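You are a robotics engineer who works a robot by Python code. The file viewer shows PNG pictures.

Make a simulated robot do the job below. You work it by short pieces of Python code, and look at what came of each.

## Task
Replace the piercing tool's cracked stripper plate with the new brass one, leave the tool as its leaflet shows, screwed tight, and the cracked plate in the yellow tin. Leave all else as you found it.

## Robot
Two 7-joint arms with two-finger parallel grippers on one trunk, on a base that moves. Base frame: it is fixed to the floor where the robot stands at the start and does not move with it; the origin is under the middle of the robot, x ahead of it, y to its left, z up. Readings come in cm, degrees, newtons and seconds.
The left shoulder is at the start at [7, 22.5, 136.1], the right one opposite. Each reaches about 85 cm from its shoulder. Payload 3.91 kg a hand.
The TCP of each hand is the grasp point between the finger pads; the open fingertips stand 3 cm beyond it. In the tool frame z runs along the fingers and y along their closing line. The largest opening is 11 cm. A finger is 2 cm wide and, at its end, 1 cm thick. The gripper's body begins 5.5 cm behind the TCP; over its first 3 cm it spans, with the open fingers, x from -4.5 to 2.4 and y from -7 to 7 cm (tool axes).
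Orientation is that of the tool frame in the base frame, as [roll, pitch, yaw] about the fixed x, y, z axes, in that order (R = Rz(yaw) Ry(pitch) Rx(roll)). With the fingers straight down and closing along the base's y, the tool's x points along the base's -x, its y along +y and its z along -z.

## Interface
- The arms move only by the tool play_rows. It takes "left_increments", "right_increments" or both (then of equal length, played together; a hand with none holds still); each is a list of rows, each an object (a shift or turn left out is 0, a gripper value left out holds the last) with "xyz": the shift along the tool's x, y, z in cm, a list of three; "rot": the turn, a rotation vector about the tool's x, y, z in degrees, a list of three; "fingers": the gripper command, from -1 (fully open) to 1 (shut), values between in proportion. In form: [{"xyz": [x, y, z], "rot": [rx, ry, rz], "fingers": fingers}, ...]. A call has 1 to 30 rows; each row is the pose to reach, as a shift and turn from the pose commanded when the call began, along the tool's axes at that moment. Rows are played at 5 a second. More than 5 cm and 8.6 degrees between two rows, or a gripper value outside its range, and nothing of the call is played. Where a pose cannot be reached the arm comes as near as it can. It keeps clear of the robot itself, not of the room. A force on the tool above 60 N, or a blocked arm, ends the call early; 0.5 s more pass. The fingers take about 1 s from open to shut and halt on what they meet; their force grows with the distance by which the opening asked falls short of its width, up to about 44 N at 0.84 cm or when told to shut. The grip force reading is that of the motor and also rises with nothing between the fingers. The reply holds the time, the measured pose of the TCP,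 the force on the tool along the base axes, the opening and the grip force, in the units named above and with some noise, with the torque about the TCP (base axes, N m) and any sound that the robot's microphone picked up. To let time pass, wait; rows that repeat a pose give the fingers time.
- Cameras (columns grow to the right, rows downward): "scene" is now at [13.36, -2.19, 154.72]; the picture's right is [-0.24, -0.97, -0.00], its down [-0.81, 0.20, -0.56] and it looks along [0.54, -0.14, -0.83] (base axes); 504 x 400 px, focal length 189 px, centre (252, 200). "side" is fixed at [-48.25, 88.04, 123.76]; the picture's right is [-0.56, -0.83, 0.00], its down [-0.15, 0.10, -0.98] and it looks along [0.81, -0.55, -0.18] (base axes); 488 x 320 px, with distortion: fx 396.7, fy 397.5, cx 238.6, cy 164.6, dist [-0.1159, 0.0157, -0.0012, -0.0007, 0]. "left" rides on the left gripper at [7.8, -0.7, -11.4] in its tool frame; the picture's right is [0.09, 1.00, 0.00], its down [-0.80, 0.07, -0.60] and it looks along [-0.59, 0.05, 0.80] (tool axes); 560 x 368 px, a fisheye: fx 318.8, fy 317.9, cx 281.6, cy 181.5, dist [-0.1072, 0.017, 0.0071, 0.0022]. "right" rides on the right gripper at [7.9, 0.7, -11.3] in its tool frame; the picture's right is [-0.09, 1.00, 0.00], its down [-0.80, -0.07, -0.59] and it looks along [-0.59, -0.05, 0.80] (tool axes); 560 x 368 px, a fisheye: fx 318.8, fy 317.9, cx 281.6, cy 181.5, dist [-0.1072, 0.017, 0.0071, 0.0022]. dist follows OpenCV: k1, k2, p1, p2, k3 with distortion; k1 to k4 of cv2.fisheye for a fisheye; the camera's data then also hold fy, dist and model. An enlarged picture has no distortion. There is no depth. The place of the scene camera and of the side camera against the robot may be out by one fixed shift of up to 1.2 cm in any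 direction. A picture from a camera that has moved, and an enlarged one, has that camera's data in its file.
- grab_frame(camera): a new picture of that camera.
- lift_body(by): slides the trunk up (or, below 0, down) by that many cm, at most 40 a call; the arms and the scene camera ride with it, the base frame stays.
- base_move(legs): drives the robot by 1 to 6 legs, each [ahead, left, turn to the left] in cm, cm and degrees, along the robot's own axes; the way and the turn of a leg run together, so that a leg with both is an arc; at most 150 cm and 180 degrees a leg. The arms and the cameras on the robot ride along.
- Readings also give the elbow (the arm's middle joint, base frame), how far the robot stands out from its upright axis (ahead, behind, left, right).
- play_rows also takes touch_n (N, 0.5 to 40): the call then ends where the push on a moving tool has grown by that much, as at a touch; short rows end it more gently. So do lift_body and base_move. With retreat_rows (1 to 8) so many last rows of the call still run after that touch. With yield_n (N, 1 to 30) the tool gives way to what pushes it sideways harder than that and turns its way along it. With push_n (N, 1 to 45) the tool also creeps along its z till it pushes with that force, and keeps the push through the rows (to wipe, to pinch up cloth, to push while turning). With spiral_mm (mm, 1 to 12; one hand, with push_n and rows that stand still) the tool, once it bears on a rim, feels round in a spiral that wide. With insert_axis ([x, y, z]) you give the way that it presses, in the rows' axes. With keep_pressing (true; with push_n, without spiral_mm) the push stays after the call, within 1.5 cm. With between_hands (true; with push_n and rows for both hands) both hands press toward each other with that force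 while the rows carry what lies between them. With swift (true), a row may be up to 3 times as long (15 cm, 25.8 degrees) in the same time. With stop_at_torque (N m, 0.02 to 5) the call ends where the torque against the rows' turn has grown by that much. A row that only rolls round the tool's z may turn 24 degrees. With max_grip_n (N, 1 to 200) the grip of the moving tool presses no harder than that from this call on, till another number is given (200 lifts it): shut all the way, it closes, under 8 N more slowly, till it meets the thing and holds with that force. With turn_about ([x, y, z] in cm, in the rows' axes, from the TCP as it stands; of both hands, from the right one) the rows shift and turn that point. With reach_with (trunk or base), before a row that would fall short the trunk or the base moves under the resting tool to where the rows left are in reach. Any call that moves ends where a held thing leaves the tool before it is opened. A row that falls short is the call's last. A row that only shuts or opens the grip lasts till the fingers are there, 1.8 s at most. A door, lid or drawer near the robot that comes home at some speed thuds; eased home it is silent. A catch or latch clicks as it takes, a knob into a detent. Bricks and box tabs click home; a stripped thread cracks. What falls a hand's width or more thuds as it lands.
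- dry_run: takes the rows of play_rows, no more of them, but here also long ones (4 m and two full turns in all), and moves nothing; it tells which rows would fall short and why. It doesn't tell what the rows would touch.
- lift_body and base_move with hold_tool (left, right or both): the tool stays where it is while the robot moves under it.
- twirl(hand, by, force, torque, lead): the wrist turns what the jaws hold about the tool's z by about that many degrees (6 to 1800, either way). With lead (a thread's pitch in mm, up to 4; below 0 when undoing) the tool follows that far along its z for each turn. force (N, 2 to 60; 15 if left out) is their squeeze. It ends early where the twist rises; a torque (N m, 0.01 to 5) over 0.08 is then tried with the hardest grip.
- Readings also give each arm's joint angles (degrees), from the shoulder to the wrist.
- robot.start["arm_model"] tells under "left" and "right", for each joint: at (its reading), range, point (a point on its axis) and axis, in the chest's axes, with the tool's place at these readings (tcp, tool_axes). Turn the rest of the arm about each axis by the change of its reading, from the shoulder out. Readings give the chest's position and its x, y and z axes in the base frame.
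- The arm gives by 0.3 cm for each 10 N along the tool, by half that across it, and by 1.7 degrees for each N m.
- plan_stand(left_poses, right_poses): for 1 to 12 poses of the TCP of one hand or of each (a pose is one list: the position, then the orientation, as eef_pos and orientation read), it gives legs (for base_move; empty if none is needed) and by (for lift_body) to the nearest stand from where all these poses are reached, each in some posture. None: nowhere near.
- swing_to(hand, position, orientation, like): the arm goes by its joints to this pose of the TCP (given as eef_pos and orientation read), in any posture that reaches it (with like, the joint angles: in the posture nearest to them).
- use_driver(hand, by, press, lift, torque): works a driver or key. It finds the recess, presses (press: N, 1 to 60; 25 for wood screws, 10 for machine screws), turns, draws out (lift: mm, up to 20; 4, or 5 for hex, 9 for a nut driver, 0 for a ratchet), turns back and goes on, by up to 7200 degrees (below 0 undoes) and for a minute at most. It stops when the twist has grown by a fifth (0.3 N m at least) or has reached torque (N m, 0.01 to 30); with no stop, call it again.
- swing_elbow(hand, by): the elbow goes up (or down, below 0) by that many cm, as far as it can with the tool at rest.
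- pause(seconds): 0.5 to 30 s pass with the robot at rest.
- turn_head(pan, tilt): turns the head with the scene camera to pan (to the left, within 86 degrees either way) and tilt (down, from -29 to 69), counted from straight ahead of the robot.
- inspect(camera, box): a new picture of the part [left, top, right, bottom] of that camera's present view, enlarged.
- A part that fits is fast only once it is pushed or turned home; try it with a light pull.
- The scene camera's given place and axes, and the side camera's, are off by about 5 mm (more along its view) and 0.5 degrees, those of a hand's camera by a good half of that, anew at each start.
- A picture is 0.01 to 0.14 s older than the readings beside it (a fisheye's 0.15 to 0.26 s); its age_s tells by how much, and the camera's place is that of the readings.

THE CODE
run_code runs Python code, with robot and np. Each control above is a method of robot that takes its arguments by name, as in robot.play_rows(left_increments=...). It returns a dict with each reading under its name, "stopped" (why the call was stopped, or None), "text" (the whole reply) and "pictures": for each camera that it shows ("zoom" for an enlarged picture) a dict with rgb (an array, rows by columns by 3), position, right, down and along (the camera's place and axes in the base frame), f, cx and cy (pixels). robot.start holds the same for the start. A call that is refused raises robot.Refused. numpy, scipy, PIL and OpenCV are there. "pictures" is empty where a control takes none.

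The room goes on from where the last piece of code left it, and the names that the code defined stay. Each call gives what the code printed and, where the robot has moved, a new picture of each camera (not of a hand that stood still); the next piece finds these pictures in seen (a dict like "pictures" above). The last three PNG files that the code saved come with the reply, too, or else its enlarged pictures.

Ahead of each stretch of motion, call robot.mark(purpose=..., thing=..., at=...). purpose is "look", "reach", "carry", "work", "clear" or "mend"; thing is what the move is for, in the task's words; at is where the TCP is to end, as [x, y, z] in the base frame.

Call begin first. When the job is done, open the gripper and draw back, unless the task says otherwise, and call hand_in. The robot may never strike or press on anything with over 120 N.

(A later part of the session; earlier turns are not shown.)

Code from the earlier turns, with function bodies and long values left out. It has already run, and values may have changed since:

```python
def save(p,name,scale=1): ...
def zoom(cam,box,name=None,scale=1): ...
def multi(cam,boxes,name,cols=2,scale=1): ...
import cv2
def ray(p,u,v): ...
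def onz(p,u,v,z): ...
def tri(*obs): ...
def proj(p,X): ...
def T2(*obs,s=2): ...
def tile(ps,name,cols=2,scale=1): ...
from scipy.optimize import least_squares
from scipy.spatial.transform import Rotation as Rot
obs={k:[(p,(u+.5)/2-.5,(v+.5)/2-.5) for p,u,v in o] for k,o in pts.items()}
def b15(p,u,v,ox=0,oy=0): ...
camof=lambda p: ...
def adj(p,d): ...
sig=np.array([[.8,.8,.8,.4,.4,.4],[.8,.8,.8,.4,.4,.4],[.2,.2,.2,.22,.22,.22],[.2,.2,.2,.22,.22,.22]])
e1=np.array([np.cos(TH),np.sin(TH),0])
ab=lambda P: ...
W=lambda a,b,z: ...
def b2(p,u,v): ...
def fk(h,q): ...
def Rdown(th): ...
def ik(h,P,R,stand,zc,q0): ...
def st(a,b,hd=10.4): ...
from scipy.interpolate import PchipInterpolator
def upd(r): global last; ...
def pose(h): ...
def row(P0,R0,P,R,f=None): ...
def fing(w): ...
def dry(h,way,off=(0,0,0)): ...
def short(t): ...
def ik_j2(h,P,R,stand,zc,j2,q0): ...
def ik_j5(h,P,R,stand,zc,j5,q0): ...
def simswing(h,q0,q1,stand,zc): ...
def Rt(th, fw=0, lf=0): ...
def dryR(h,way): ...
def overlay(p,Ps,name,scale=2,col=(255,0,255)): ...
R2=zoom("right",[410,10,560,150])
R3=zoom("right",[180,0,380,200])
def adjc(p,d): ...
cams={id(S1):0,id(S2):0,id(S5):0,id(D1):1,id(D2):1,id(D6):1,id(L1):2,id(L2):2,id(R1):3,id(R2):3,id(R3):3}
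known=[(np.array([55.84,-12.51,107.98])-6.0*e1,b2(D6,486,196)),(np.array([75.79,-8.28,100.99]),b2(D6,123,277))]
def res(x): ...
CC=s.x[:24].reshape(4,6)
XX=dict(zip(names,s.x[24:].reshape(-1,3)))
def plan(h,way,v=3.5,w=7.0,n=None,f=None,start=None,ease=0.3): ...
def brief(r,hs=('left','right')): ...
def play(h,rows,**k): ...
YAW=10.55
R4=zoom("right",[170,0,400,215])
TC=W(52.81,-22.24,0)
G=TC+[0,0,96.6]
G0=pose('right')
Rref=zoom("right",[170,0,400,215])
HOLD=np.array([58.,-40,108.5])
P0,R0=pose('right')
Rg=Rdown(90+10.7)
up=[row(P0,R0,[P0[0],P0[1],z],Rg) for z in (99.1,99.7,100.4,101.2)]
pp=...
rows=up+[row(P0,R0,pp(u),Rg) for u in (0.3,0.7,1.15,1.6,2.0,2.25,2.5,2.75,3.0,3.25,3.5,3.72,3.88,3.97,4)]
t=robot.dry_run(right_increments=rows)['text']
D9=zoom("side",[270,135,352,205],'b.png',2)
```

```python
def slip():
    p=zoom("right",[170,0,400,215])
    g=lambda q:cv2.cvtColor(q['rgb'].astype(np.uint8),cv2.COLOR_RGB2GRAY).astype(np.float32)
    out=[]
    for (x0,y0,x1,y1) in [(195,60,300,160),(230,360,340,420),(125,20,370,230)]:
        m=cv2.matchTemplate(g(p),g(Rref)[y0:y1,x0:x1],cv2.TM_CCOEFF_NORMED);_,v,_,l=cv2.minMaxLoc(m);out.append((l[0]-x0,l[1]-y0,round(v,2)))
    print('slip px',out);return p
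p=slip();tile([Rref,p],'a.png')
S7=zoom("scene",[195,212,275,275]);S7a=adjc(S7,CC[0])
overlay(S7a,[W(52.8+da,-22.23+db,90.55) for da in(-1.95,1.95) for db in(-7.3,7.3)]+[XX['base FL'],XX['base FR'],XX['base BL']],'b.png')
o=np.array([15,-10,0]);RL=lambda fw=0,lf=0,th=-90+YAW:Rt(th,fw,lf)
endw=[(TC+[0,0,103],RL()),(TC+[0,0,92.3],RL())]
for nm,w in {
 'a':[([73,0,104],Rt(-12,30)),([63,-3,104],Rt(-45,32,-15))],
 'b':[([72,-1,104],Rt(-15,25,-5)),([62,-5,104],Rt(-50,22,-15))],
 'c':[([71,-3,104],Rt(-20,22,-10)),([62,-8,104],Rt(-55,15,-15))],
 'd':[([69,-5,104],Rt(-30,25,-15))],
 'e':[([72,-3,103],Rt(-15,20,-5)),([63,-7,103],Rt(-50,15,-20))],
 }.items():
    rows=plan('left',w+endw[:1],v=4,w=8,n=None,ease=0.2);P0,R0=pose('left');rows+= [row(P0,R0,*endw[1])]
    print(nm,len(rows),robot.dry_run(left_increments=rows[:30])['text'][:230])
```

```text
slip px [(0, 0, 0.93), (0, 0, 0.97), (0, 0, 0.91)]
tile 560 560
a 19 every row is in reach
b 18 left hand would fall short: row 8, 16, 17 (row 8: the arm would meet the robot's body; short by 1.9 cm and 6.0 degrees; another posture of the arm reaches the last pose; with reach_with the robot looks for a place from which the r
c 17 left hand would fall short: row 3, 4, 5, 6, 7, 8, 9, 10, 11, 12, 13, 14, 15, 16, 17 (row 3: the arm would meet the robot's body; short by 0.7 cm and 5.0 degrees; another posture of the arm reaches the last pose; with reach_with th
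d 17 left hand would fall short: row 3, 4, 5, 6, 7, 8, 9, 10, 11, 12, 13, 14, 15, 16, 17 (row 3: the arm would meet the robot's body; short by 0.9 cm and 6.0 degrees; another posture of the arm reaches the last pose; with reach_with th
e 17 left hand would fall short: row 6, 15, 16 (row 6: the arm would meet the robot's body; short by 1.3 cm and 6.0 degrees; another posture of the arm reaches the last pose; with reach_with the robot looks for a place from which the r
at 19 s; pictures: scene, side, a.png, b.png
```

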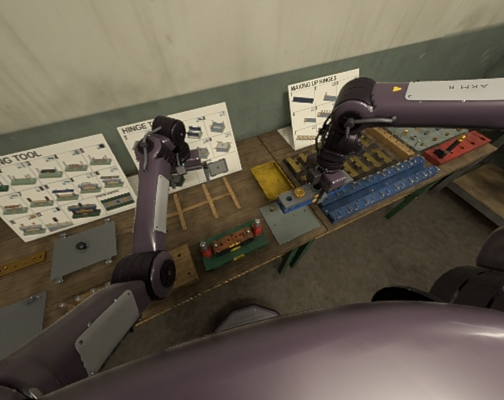

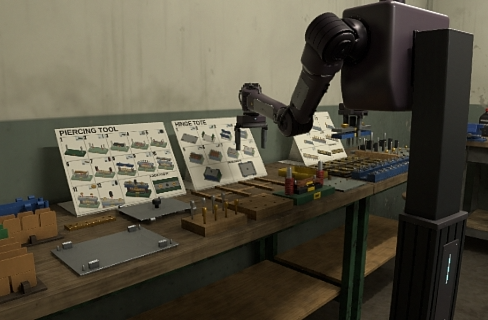

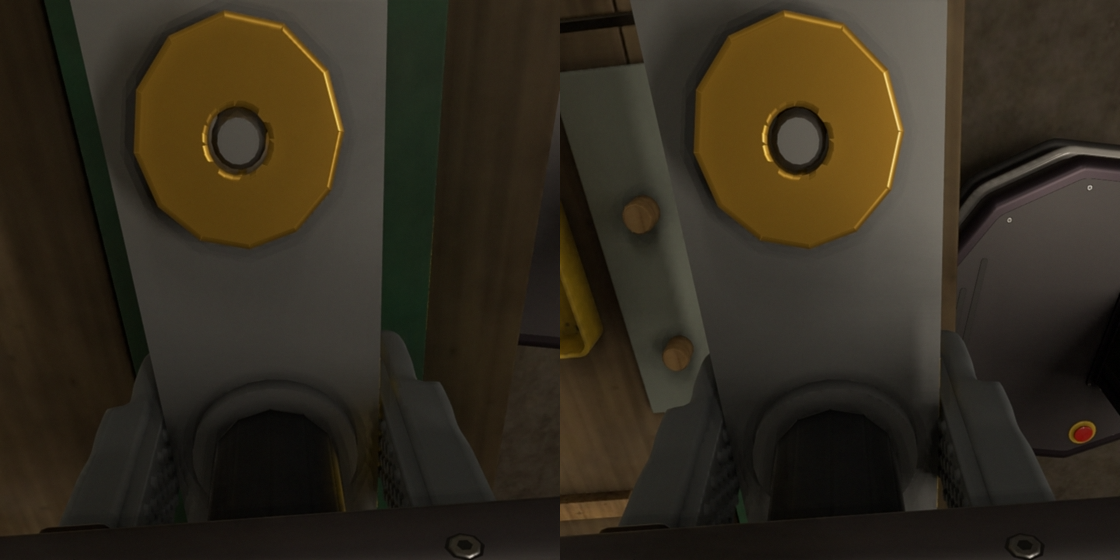

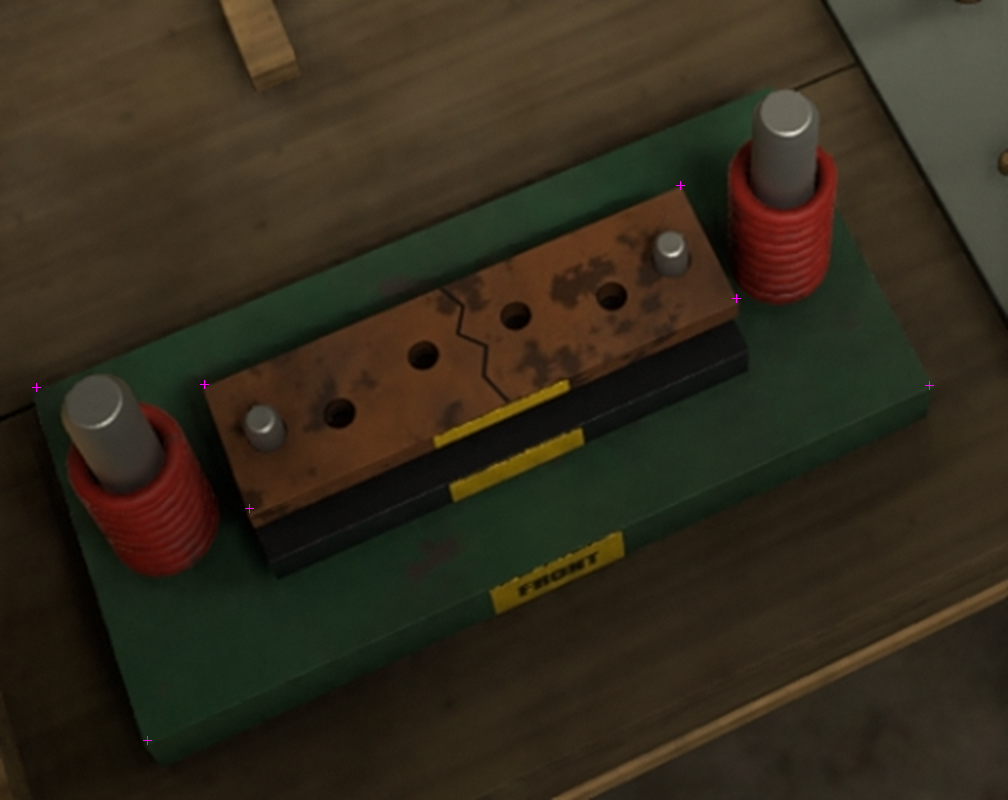

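```python
SC=W(52.78,-22.22,0)
robot.mark(purpose="reach",thing="cracked stripper plate",at=list(SC+[0,0,92.7]))
w=[([73,0,104.5],Rt(-12,30)),([63,-3,105],Rt(-45,32,-15)),(SC+[0,0,102],RL())]
rows=plan('left',w,v=3.6,w=7.2,ease=0.2,f=(11,5.6,0.1,0.7))
P0,R0=pose('left');cl=[]
for rw in rows:
    P=P0+R0@rw['xyz'];R=R0@Rot.from_rotvec(np.radians(rw['rot'])).as_matrix();g=(1-rw['fingers'])*5.5/2+1
    cl.append(min((P+R@[x,y,3])[2] for x in(-1,1) for y in(-g,g)))
print(np.round(cl,1))
t=robot.dry_run(left_increments=rows+[row(P0,R0,SC+[0,0,92.5],RL())])['text'];print(len(rows),t)
if 'every row' in t: r=play('left',rows)
```

```text
[101.1 101.  101.  100.9 100.9 100.8 100.9 100.9 101.  101.  101.1 101.1
 100.9 100.7 100.4 100.   99.6  99.3  99.1  99. ]
20 every row is in reach
t 24.4 stopped None
left [55.82, -12.51, 101.85] [179.8, 0.0, 100.8] F [0.3, 0.5, -0.4] T [-0.02, -0.02, 0.02] open 5.63 0.0 q [9.8, -6.5, -36.1, 104.2, 1.0, -115.4, -43.3]
  > left joints allow a turn about the tool's z of: [130.0, 0.0]
at 24 s; pictures: scene, left, side
```

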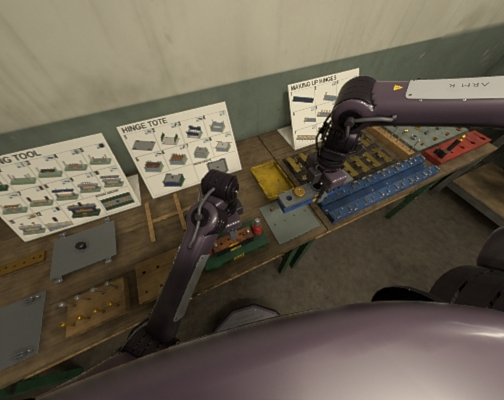

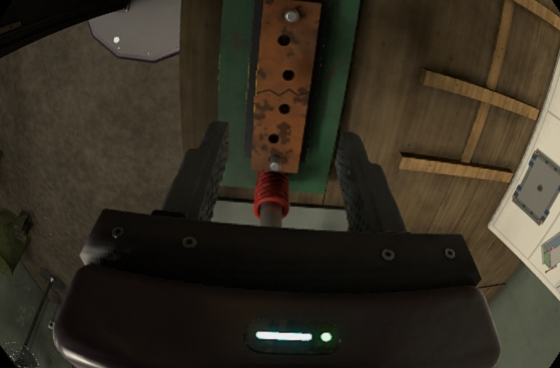

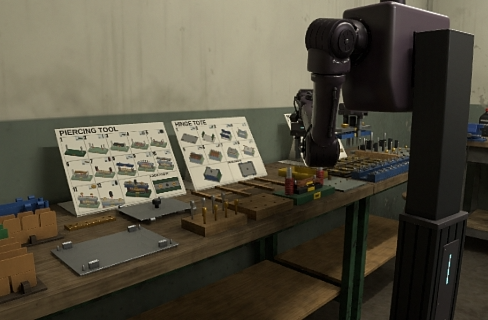

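```python
print(r['left_elbow'])
L3=zoom("left",[180,0,380,215]);L3a=adjc(L3,CC[2]);PL3=pose('left')
P0,R0=PL3
mk=[W(52.8+da,-22.23+db,90.55) for da in(-1.95,1.95) for db in(-7.3,0,7.3)]+[W(52.8,-22.23+db,91.85) for db in(-6.1,6.1)]+[P0+R0@[x,y,z] for x in (1,-1) for y in (2.81,-2.81) for z in (3,1.5,0)]
overlay(L3a,mk,'a.png')
```

```text
[28.32, 7.96, 106.94]
at 24 s; pictures: a.png
```

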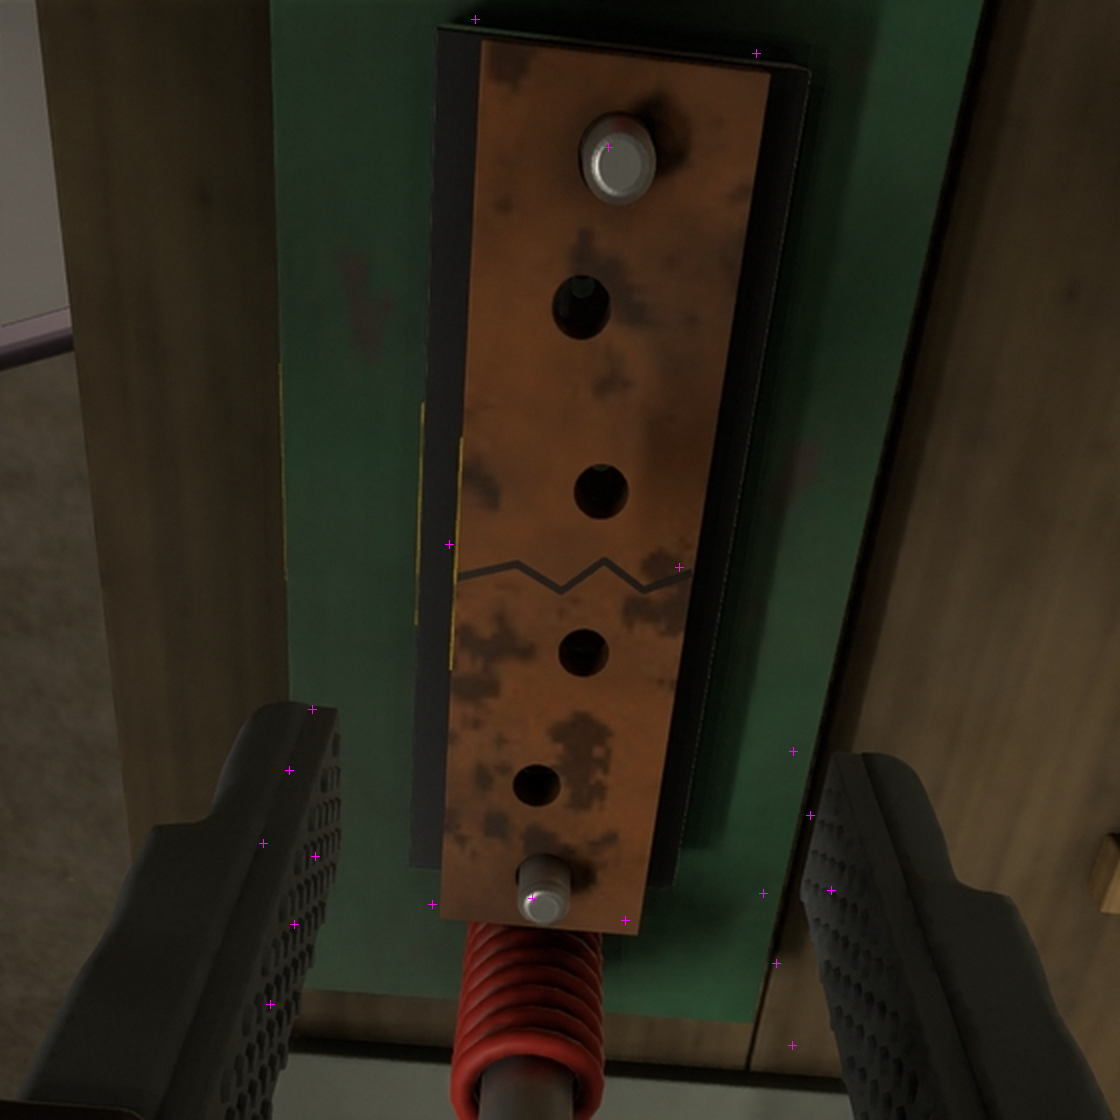

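```python
cams.update({id(L3):2,id(S7):0,id(D9):1,id(R4):3})
obs['strip FL top']+=[b2(S7,251,511),b2(L3,482,41)]
obs['strip FR top']+=[b2(S7,737,303),b2(L3,441,917)]
obs['s BL']=[b2(S7,205,387),b2(L3,771,73)];obs['s BR']=[b2(S7,680,189),b2(L3,638,935)]
for i,(a,b) in enumerate([((340,412),(581,307)),((423,354),(601,491)),((515,315),(583,653)),((611,295),(537,785))]): obs['s h%d'%i]=[b2(S7,*a),b2(L3,*b)]
obs['dL']=[b2(S7,261,417),b2(L3,616,166),b2(D9,339,417)];obs['dR']=[b2(S7,670,244),b2(L3,543,905),b2(D9,517,371)]
obs['pL']=[b2(S7,93,402),b2(D9,285,298)];obs['pR']=[b2(S7,787,114),b2(D9,570,239)]
obs['base FL']+=[b2(S7,147,741)];obs['base FR']+=[b2(S7,929,387)];obs['base BL']+=[b2(S7,35,390)]
obs['base BR']=[b2(L3,754,1022),b2(R2,239,1049)]
obs['base FR']+=[b2(L3,298,988)] if False else []
obs['nutR']+=[b2(R4,493,219)]
P0,R0=PL3
known+=[(P0+R0@[1,-2.81,2.95],b2(L3,338,708)),(P0+R0@[-1,-2.81,2.95],b2(L3,340,857)),(P0+R0@[1,2.81,2.95],b2(L3,833,753)),(P0+R0@[-1,2.81,2.95],b2(L3,802,893))]
P0=np.array([56.06,-12.17,96.86]);R0=Rot.from_euler('xyz',[-179.9,0,-79.3],degrees=True).as_matrix()
known+=[(P0+R0@[1,-3.12,2.95],b2(R4,301,703)),(P0+R0@[-1,-3.12,2.95],b2(R4,332,827)),(P0+R0@[1,3.12,2.95],b2(R4,783,659)),(P0+R0@[-1,3.12,2.95],b2(R4,779,792))]
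names=list(obs);X0=np.array([tri(*obs[k])[0] for k in names])
sig[2:,:3]=0.3;sig[2:,3:]=0.35
s=least_squares(res,np.r_[CC.ravel(),X0.ravel()],loss='soft_l1')
CC=s.x[:24].reshape(4,6);XX=dict(zip(names,s.x[24:].reshape(-1,3)))
print(CC,np.sqrt(np.mean(s.fun**2)))
for k in names:
    if k[0] in 'sdpn' or k.startswith('top'): print(k,ab(XX[k]))
L3a=adjc(L3,CC[2]);overlay(L3a,[XX[k] for k in names if k[0] in 'sd']+[k[0] for k in known[2:6]],'a.png')
```

```text
[[ 0.09 -0.28  0.8   0.09  0.19 -0.02]
 [ 0.19  0.37  0.44 -0.13  0.11  0.03]
 [-0.09  0.02 -0.07  0.47 -0.3  -0.44]
 [-0.1   0.34 -0.39 -0.06 -0.    0.38]] 0.7145511916150145
top FL [ 50.45 -10.39  97.17]
top FR [ 50.5  -34.39  97.15]
top BL [ 55.01 -10.4   97.17]
nutL [ 52.73 -16.01  98.68]
nutR [ 52.77 -28.78  98.65]
shank [ 52.71 -22.39 101.51]
postL [ 52.7  -12.76  97.16]
strip FL top [ 50.69 -15.15  90.87]
strip FL bot [ 50.74 -15.15  89.86]
strip FR top [ 50.72 -29.6   90.84]
die FL top [ 49.91 -15.09  89.03]
die FR top [ 49.85 -29.53  89.05]
n h1 [77.5  54.98 86.02]
n h2 [77.82 52.99 86.  ]
n h3 [77.2  50.29 86.02]
n h4 [77.25 47.5  86.01]
n h5 [77.82 44.8  86.01]
n h6 [77.57 42.79 85.99]
n FL [75.6  56.13 85.97]
n BL [79.46 56.18 85.94]
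n FR [75.56 41.6  85.94]
n BR [79.44 41.53 85.97]
n FLb [75.52 56.16 85.05]
postR [ 52.75 -32.    97.22]
top BR [ 55.03 -34.37  97.17]
s BL [ 54.66 -15.13  90.77]
s BR [ 54.67 -29.66  90.79]
s h0 [ 52.34 -18.31  90.91]
s h1 [ 52.95 -20.98  90.94]
s h2 [ 52.95 -23.76  90.95]
s h3 [ 52.38 -26.46  90.87]
dL [ 52.63 -16.34  91.9 ]
dR [ 52.69 -28.45  91.87]
pL [ 52.65 -12.71  97.1 ]
pR [ 52.71 -32.    96.99]
at 24 s; pictures: a.png
```

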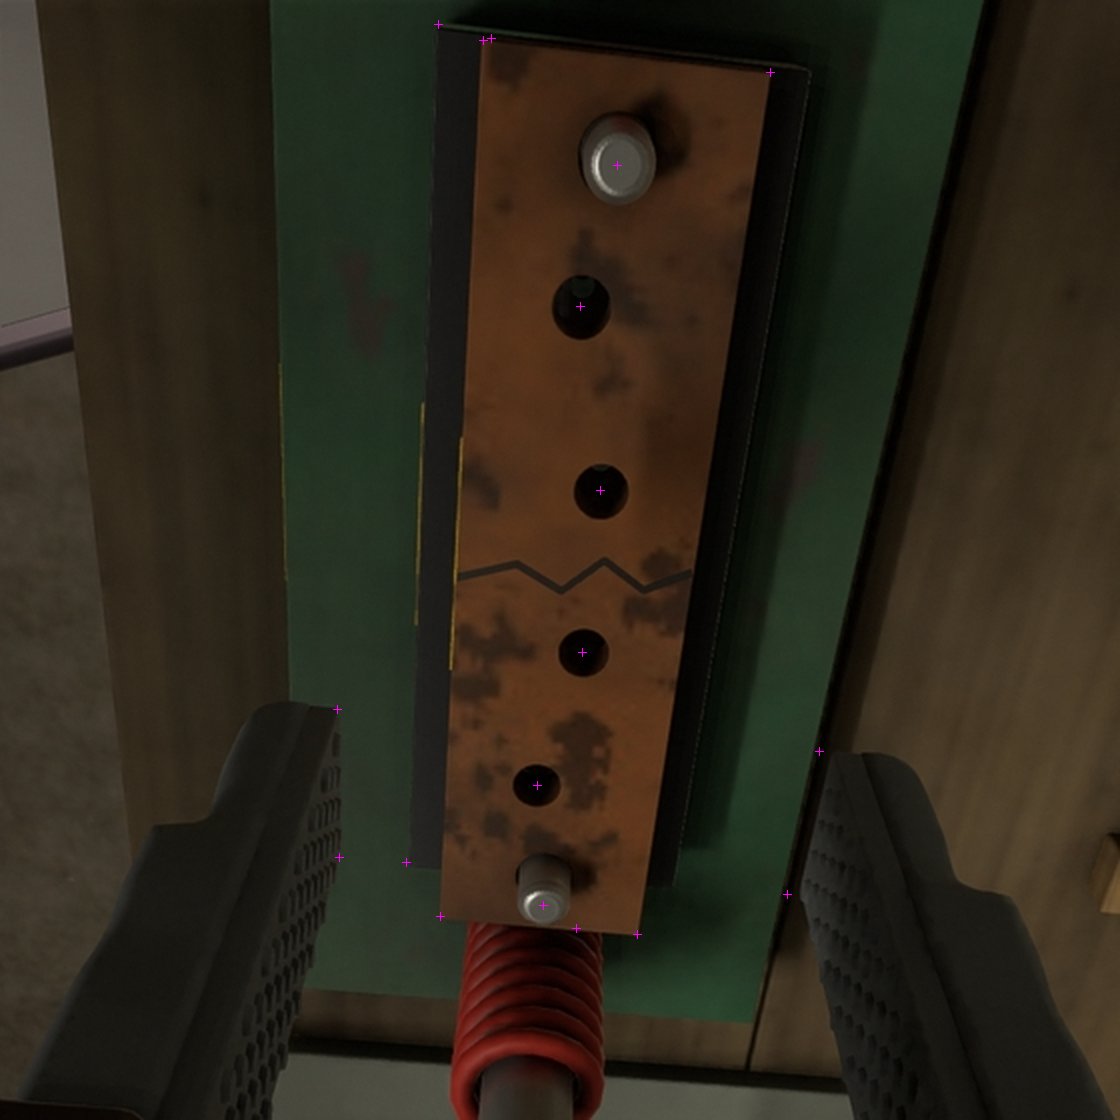

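```python
SC=W(52.69,-22.39,0)
rows=plan('left',[(SC+[0,0,92.95],RL())],v=1.8,ease=0.35)
r=play('left',rows);print(ab(pose('left')[0]),r['left_elbow'])
D10=zoom("side",[285,160,335,195],'b.png',2)
L4=zoom("left",[170,0,400,215]);P0,R0=pose('left');PL4=(P0,R0)
overlay(adjc(L4,CC[2]),[XX[k] for k in names if k[0] in 'sd']+[P0+R0@[x,y,2.95] for x in (1,-1) for y in (2.81,-2.81)],'a.png')
```

```text
t 27.0 stopped None
left [55.79, -12.11, 93.08] [179.9, 0.0, 100.3] F [-0.4, -0.3, 0.0] T [-0.02, 0.01, 0.03] open 5.63 0.1 q [5.7, -3.9, -35.9, 95.5, 0.2, -102.1, -43.6]
  > left joints allow a turn about the tool's z of: [60.0, -10.0]
[ 52.69 -21.98  93.08] [26.4, 9.19, 106.65]
at 27 s; pictures: scene, left, side, b.png, a.png
```

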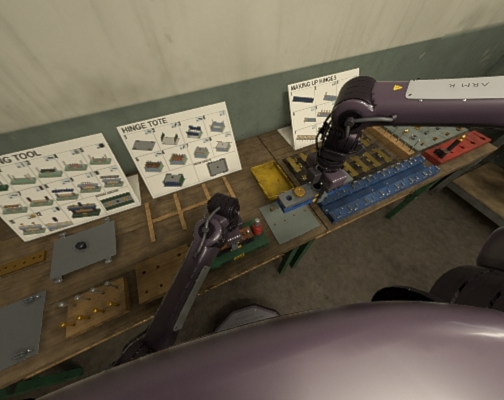

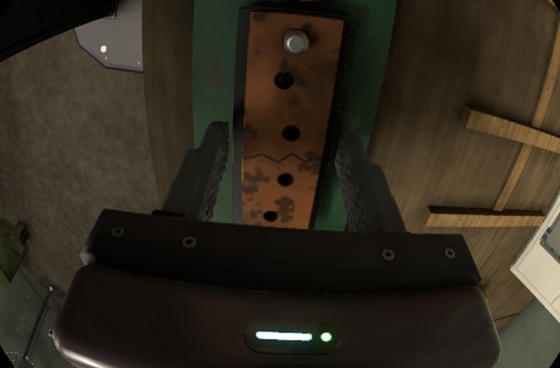

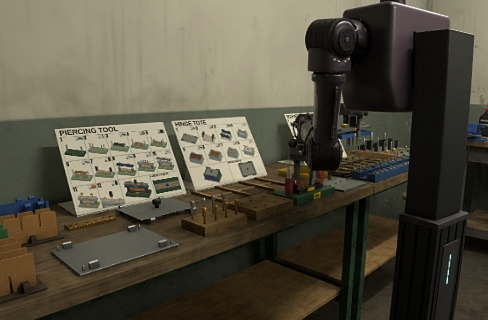

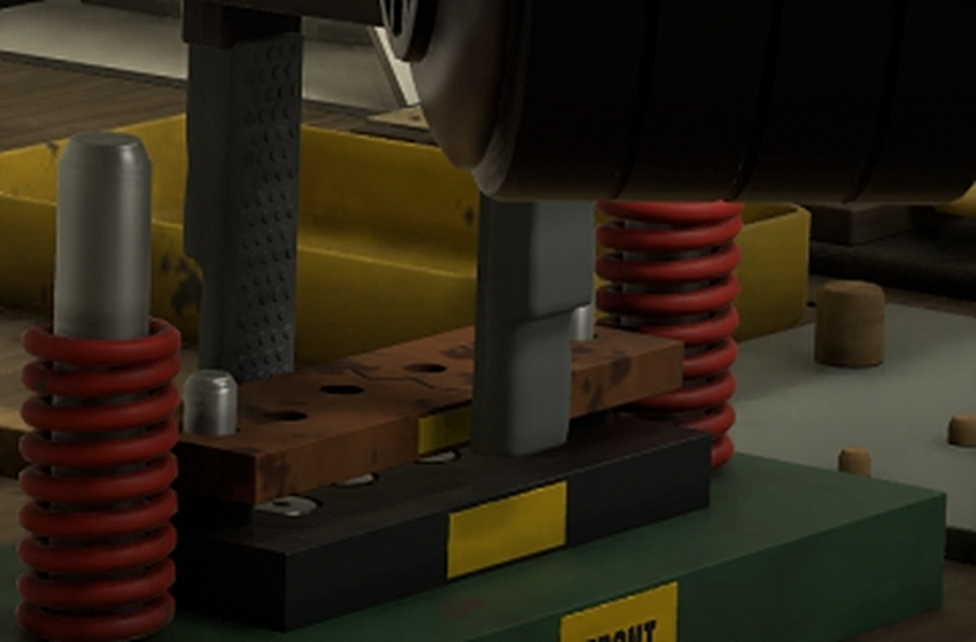

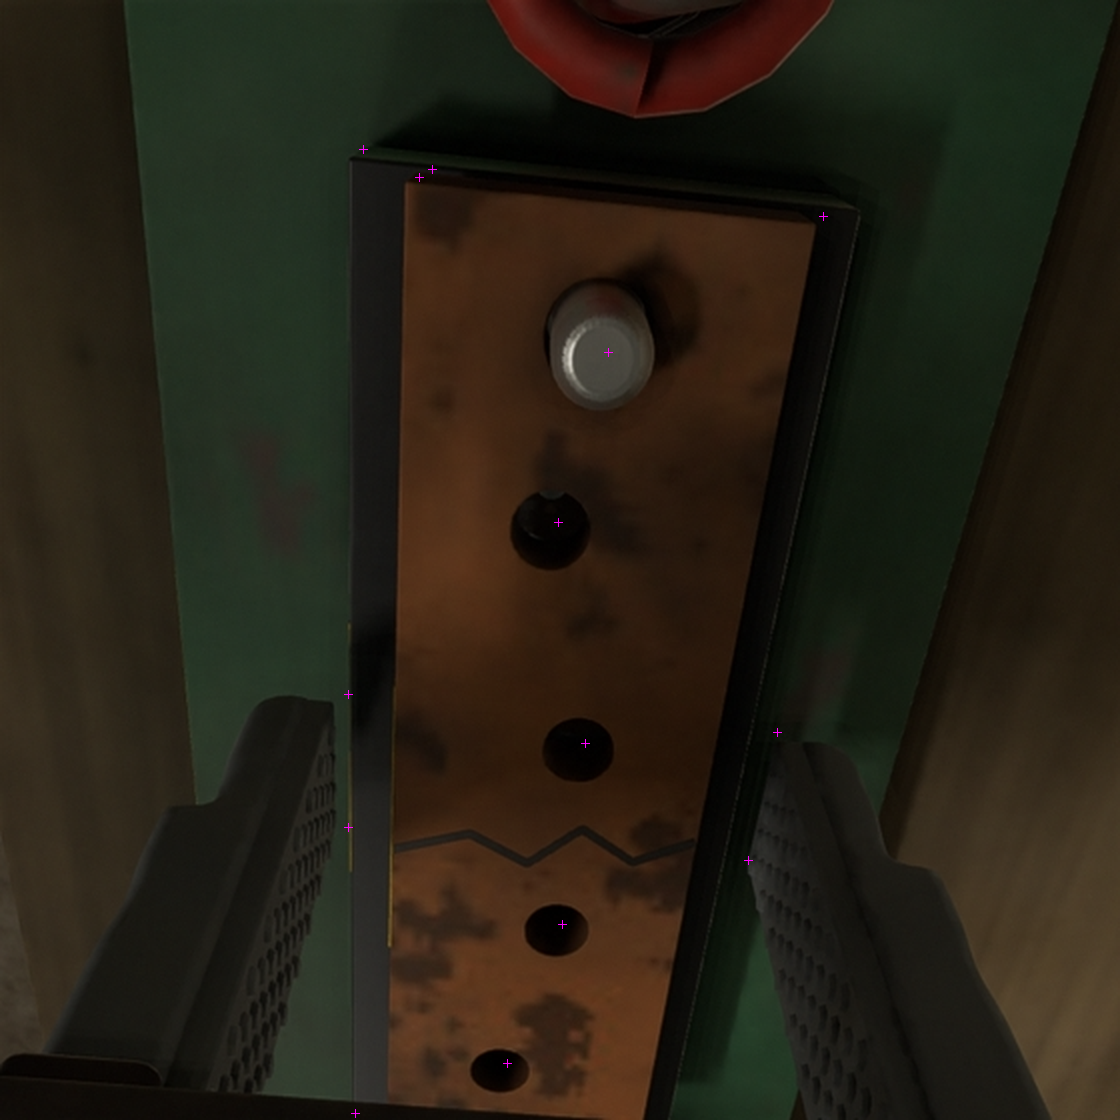

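```python
g=robot.grab_frame(camera="left");print(g.keys(),g['text'])
CT={}
for h in('left','right'):
    p=robot.start['pictures'][h];P0=np.array(robot.start[h+'_eef_pos']);R0=Rot.from_euler('xyz',robot.start[h+'_orientation'],degrees=True).as_matrix()
    CT[h]=(R0.T@(np.array(p['position'])-P0),R0.T@np.array([p['right'],p['down'],p['along']]).T)
    with np.printoptions(precision=4): print(h,CT[h])
def tcp_of(p,h):
    B=np.array([p['right'],p['down'],p['along']]).T;R=Rot.from_matrix(B@CT[h][1].T).as_matrix()
    return np.array(p['position'])-R@CT[h][0],R
def show(PR): return ab(PR[0]),Rot.from_matrix(PR[1]).as_euler('xyz',degrees=True)
for nm,p,h in [('L3',L3,'left'),('L4',L4,'left'),('R3',R3,'right'),('R4',R4,'right'),('Rref',Rref,'right')]: print(nm,*show(tcp_of(p,h)))
for i in range(4): print(*show(tcp_of(robot.grab_frame(camera="left")['pictures']['left'],'left')))
print('PL3',*show(PL3),'PL4',*show(PL4))
```

```text
dict_keys(['stopped', 'text', 'taken', 'pictures']) taken
left (array([  7.8701,  -0.5399, -11.5072]), array([[ 0.0884, -0.8003, -0.593 ],
       [ 0.9961,  0.0706,  0.0532],
       [-0.0007, -0.5954,  0.8035]]))
right (array([  7.7797,   0.7197, -11.2952]), array([[-0.088 , -0.8012, -0.592 ],
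       [ 0.9961, -0.0703, -0.053 ],
       [ 0.0009, -0.5943,  0.8042]]))
L3 [ 52.62 -22.25 101.71] [179.83  -0.12 100.8 ]
L4 [ 52.49 -21.93  93.09] [-179.95   -0.2   100.28]
R3 [ 52.77 -22.38 110.93] [179.82   0.41 -79.81]
R4 [ 52.95 -22.05  96.77] [-179.95    0.07  -79.24]
Rref [ 52.85 -22.31  96.35] [179.95   0.03 -79.28]
[ 52.49 -21.93  93.09] [-179.95   -0.2   100.28]
[ 52.49 -21.93  93.09] [-179.95   -0.2   100.28]
[ 52.49 -21.93  93.09] [-179.95   -0.2   100.28]
[ 52.49 -21.93  93.09] [-179.95   -0.2   100.28]
PL3 [ 52.64 -22.38 101.85] [179.8   0.  100.8] PL4 [ 52.69 -21.98  93.08] [179.9   0.  100.3]
at 27 s; pictures: none, as the robot has not moved
```

```python
CT['left']=(np.array([7.82,-0.68,-11.42]),CT['left'][1]);CT['right']=(np.array([7.87,0.7,-11.3]),CT['right'][1])
def cpose(h): return tcp_of(robot.grab_frame(camera=h)['pictures'][h],h)
P0,R0=cpose('left');print(*show((P0,R0)))
G=W(52.69,-22.35,93.1);Rg=RL(th=-90+10.55)
r=play('left',[row(P0,R0,G,Rg,fing(5.0)),row(P0,R0,G,Rg,fing(4.6)),row(P0,R0,G,Rg,1),row(P0,R0,G,Rg,1),row(P0,R0,G,Rg,1)])
print(*show(pose('left')),*show(cpose('left')))
Lref=zoom("left",[170,0,400,215],'a.png',2);GL0=cpose('left');GL0r=pose('left')
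```

```text
[ 52.63 -21.88  93.17] [-179.95   -0.2   100.28]
t 28.9 stopped None
left [55.86, -12.56, 92.97] [-179.8, 0.1, 100.8] F [-0.7, 0.4, 0.6] T [-0.17, 0.01, -0.03] open 3.92 43.5 q [6.1, -4.7, -35.9, 94.6, 0.4, -102.0, -43.2]
  > left joints allow a turn about the tool's z of: [50.0, -10.0]
[ 52.67 -22.44  92.97] [-179.8    0.1  100.8] [ 52.66 -22.29  92.99] [-179.74   -0.03  100.66]
at 29 s; pictures: scene, left, side, a.png
```

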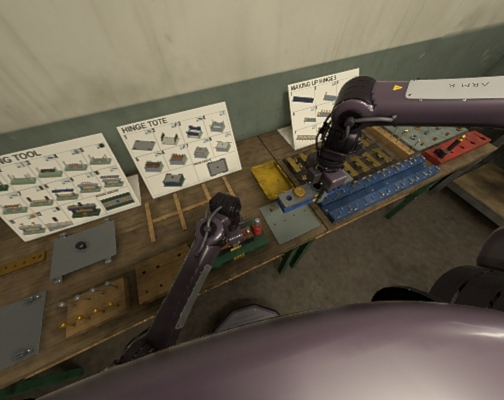

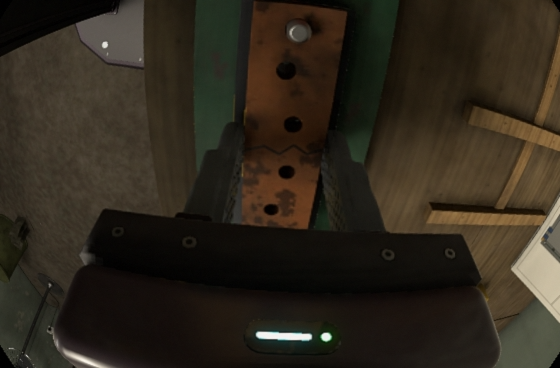

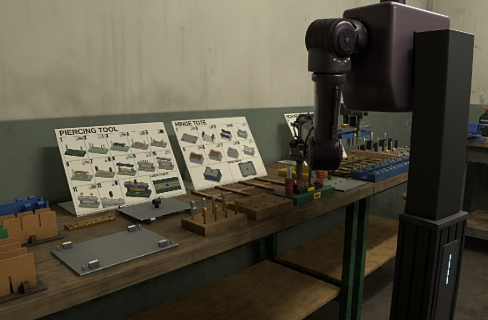

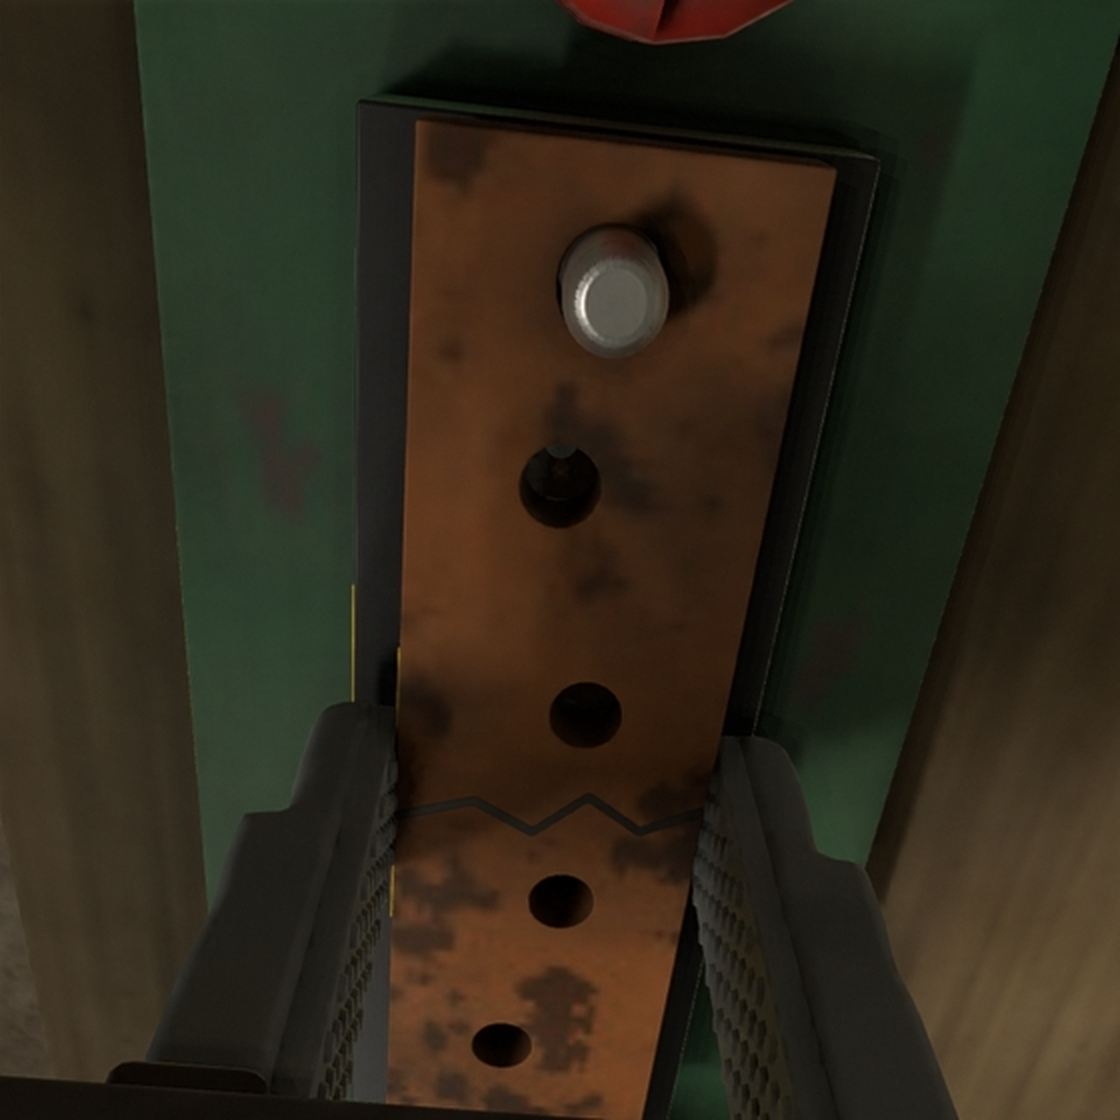

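```python
robot.mark(purpose="carry",thing="cracked stripper plate",at=[81.6,-35.5,88.2])
P0,R0=cpose('left')
r=play('left',[row(P0,R0,P0+[0,0,z],R0) for z in (0.15,0.45,0.85,1.3,1.8,2.3,2.6)])
print(*show(pose('left')),*show(cpose('left')))
Lref2=zoom("left",[170,0,400,215],'a.png',2);GL1=cpose('left')
D11=zoom("side",[285,160,335,195],'b.png',2)
```

```text
t 30.8 stopped None
left [55.82, -12.59, 95.51] [-179.8, 0.0, 100.8] F [0.1, 0.3, -5.0] T [0.01, -0.01, -0.01] open 3.92 43.4 q [6.8, -5.1, -36.0, 97.8, 0.2, -106.1, -42.9]
  > left joints allow a turn about the tool's z of: [40.0, -10.0]
[ 52.63 -22.46  95.51] [-179.8    0.   100.8] [ 52.51 -22.31  95.61] [-179.61   -0.18  100.72]
at 31 s; pictures: scene, left, side, a.png, b.png
```

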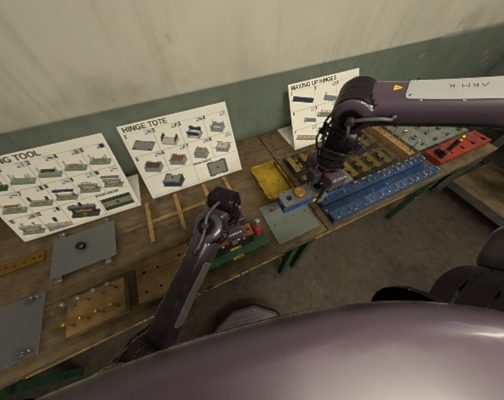

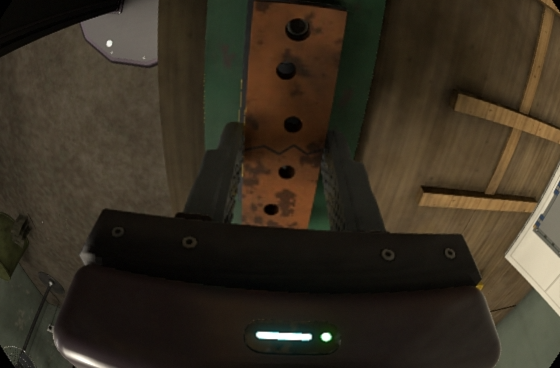

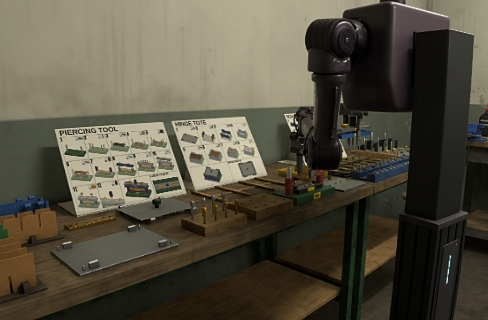

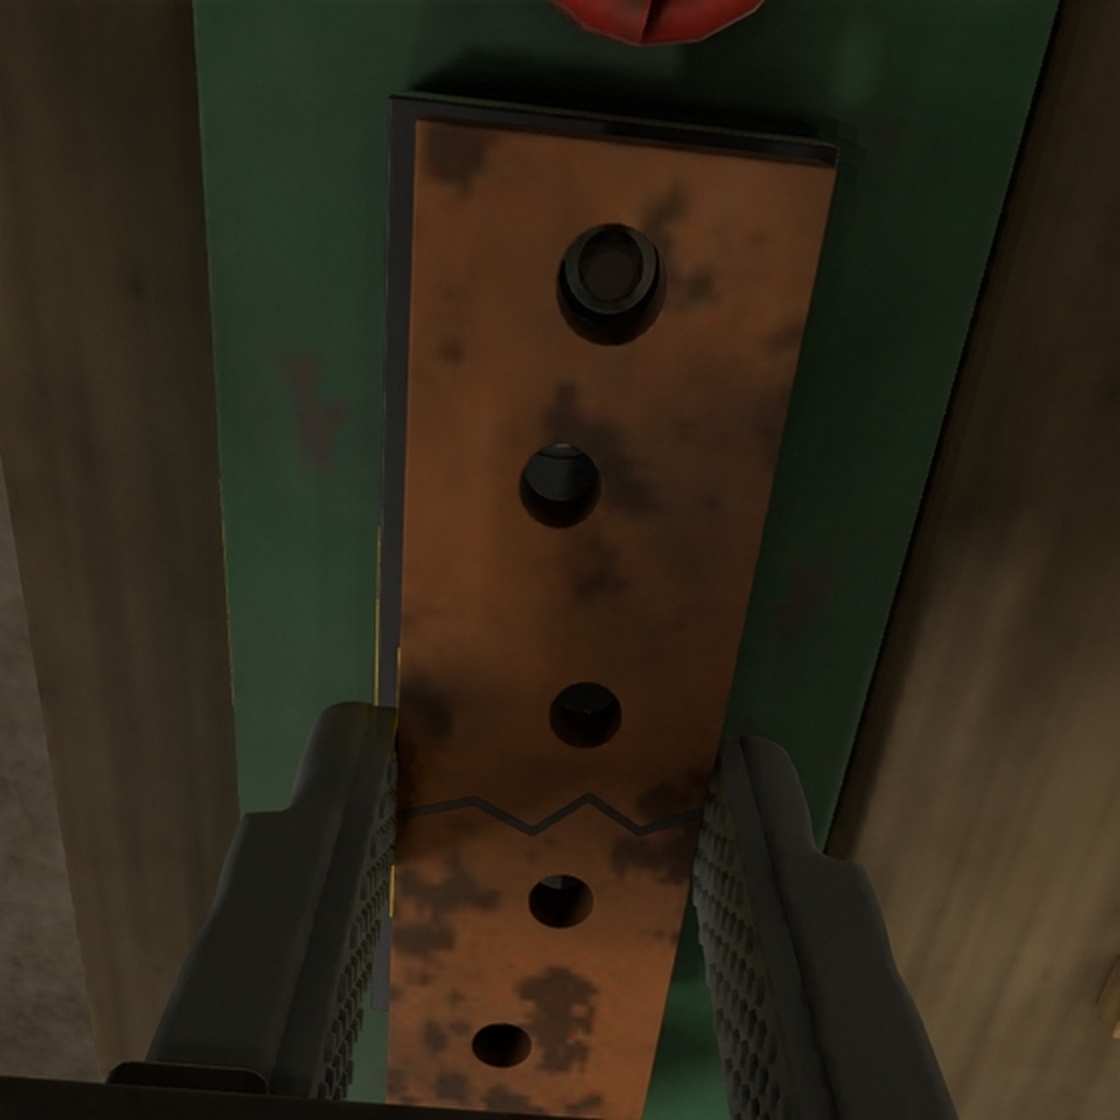

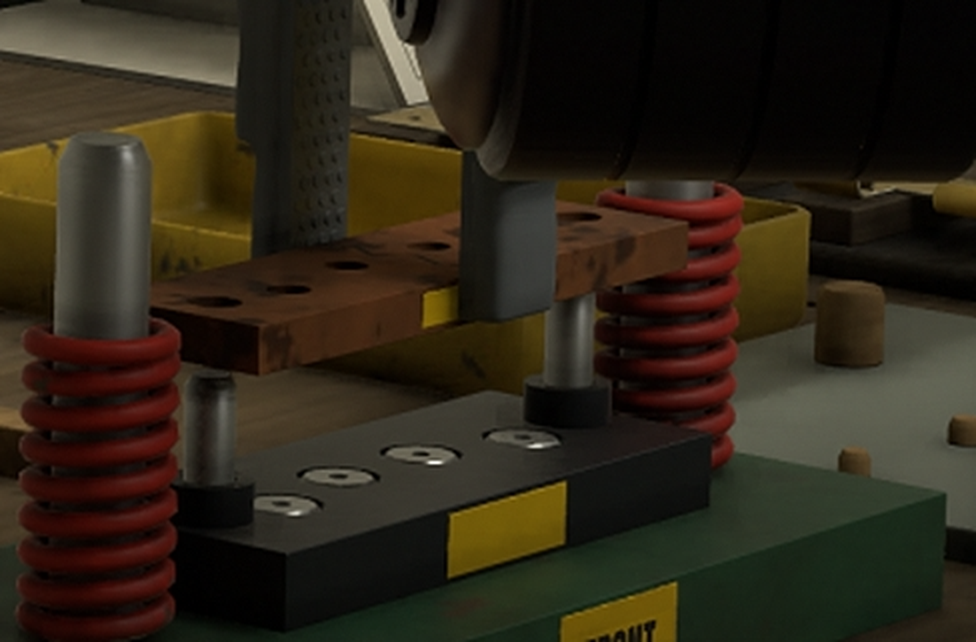

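```python
Lhov=(Lref2,GL1)
TIN=W(73.9,-49.7,0)
P0,R0=pose('left')
for sx,sy in [(23,-38),(23,-42),(23,-46),(23,-50)]:
    off=np.array([sx-14.5,sy+9.9,0]);E=TIN-off
    w=[(P0+[0,0,3],RL()),(P0+3*e1+[0,0,5.8],RL(th=-72)),(E+[0,0,100.5],RL(th=10.5)),(E+[0,0,88.2],RL(th=10.5))]
    print(sx,sy,E,dryR('left',w)[:200])
S8=zoom("scene",[320,105,460,225],'a.png',2)
D12=zoom("side",[345,120,425,180],'b.png',2)
```

```text
23 -38 [73.16 -7.44  0.  ] left hand would fall short: row 3, 4 (row 3: the arm would meet the robot's body; short by 13.1 cm and 71.0 degrees; another posture of the arm reaches the last pose; with reach_with the robot looks f
23 -42 [73.16 -3.44  0.  ] left hand would fall short: row 3, 4 (row 3: the arm would meet the robot's body; short by 14.4 cm and 71.0 degrees; another posture of the arm reaches the last pose; with reach_with the robot looks f
23 -46 [73.16  0.56  0.  ] left hand would fall short: row 3, 4 (row 3: the arm would meet the robot's body; short by 16.3 cm and 70.0 degrees; another posture of the arm reaches the last pose; with reach_with the robot looks f
23 -50 [73.16  4.56  0.  ] left hand would fall short: row 3, 4 (row 3: the arm would meet the robot's body; short by 18.3 cm and 69.0 degrees; another posture of the arm reaches the last pose; with reach_with the robot looks f
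at 31 s; pictures: scene, side, a.png, b.png
```

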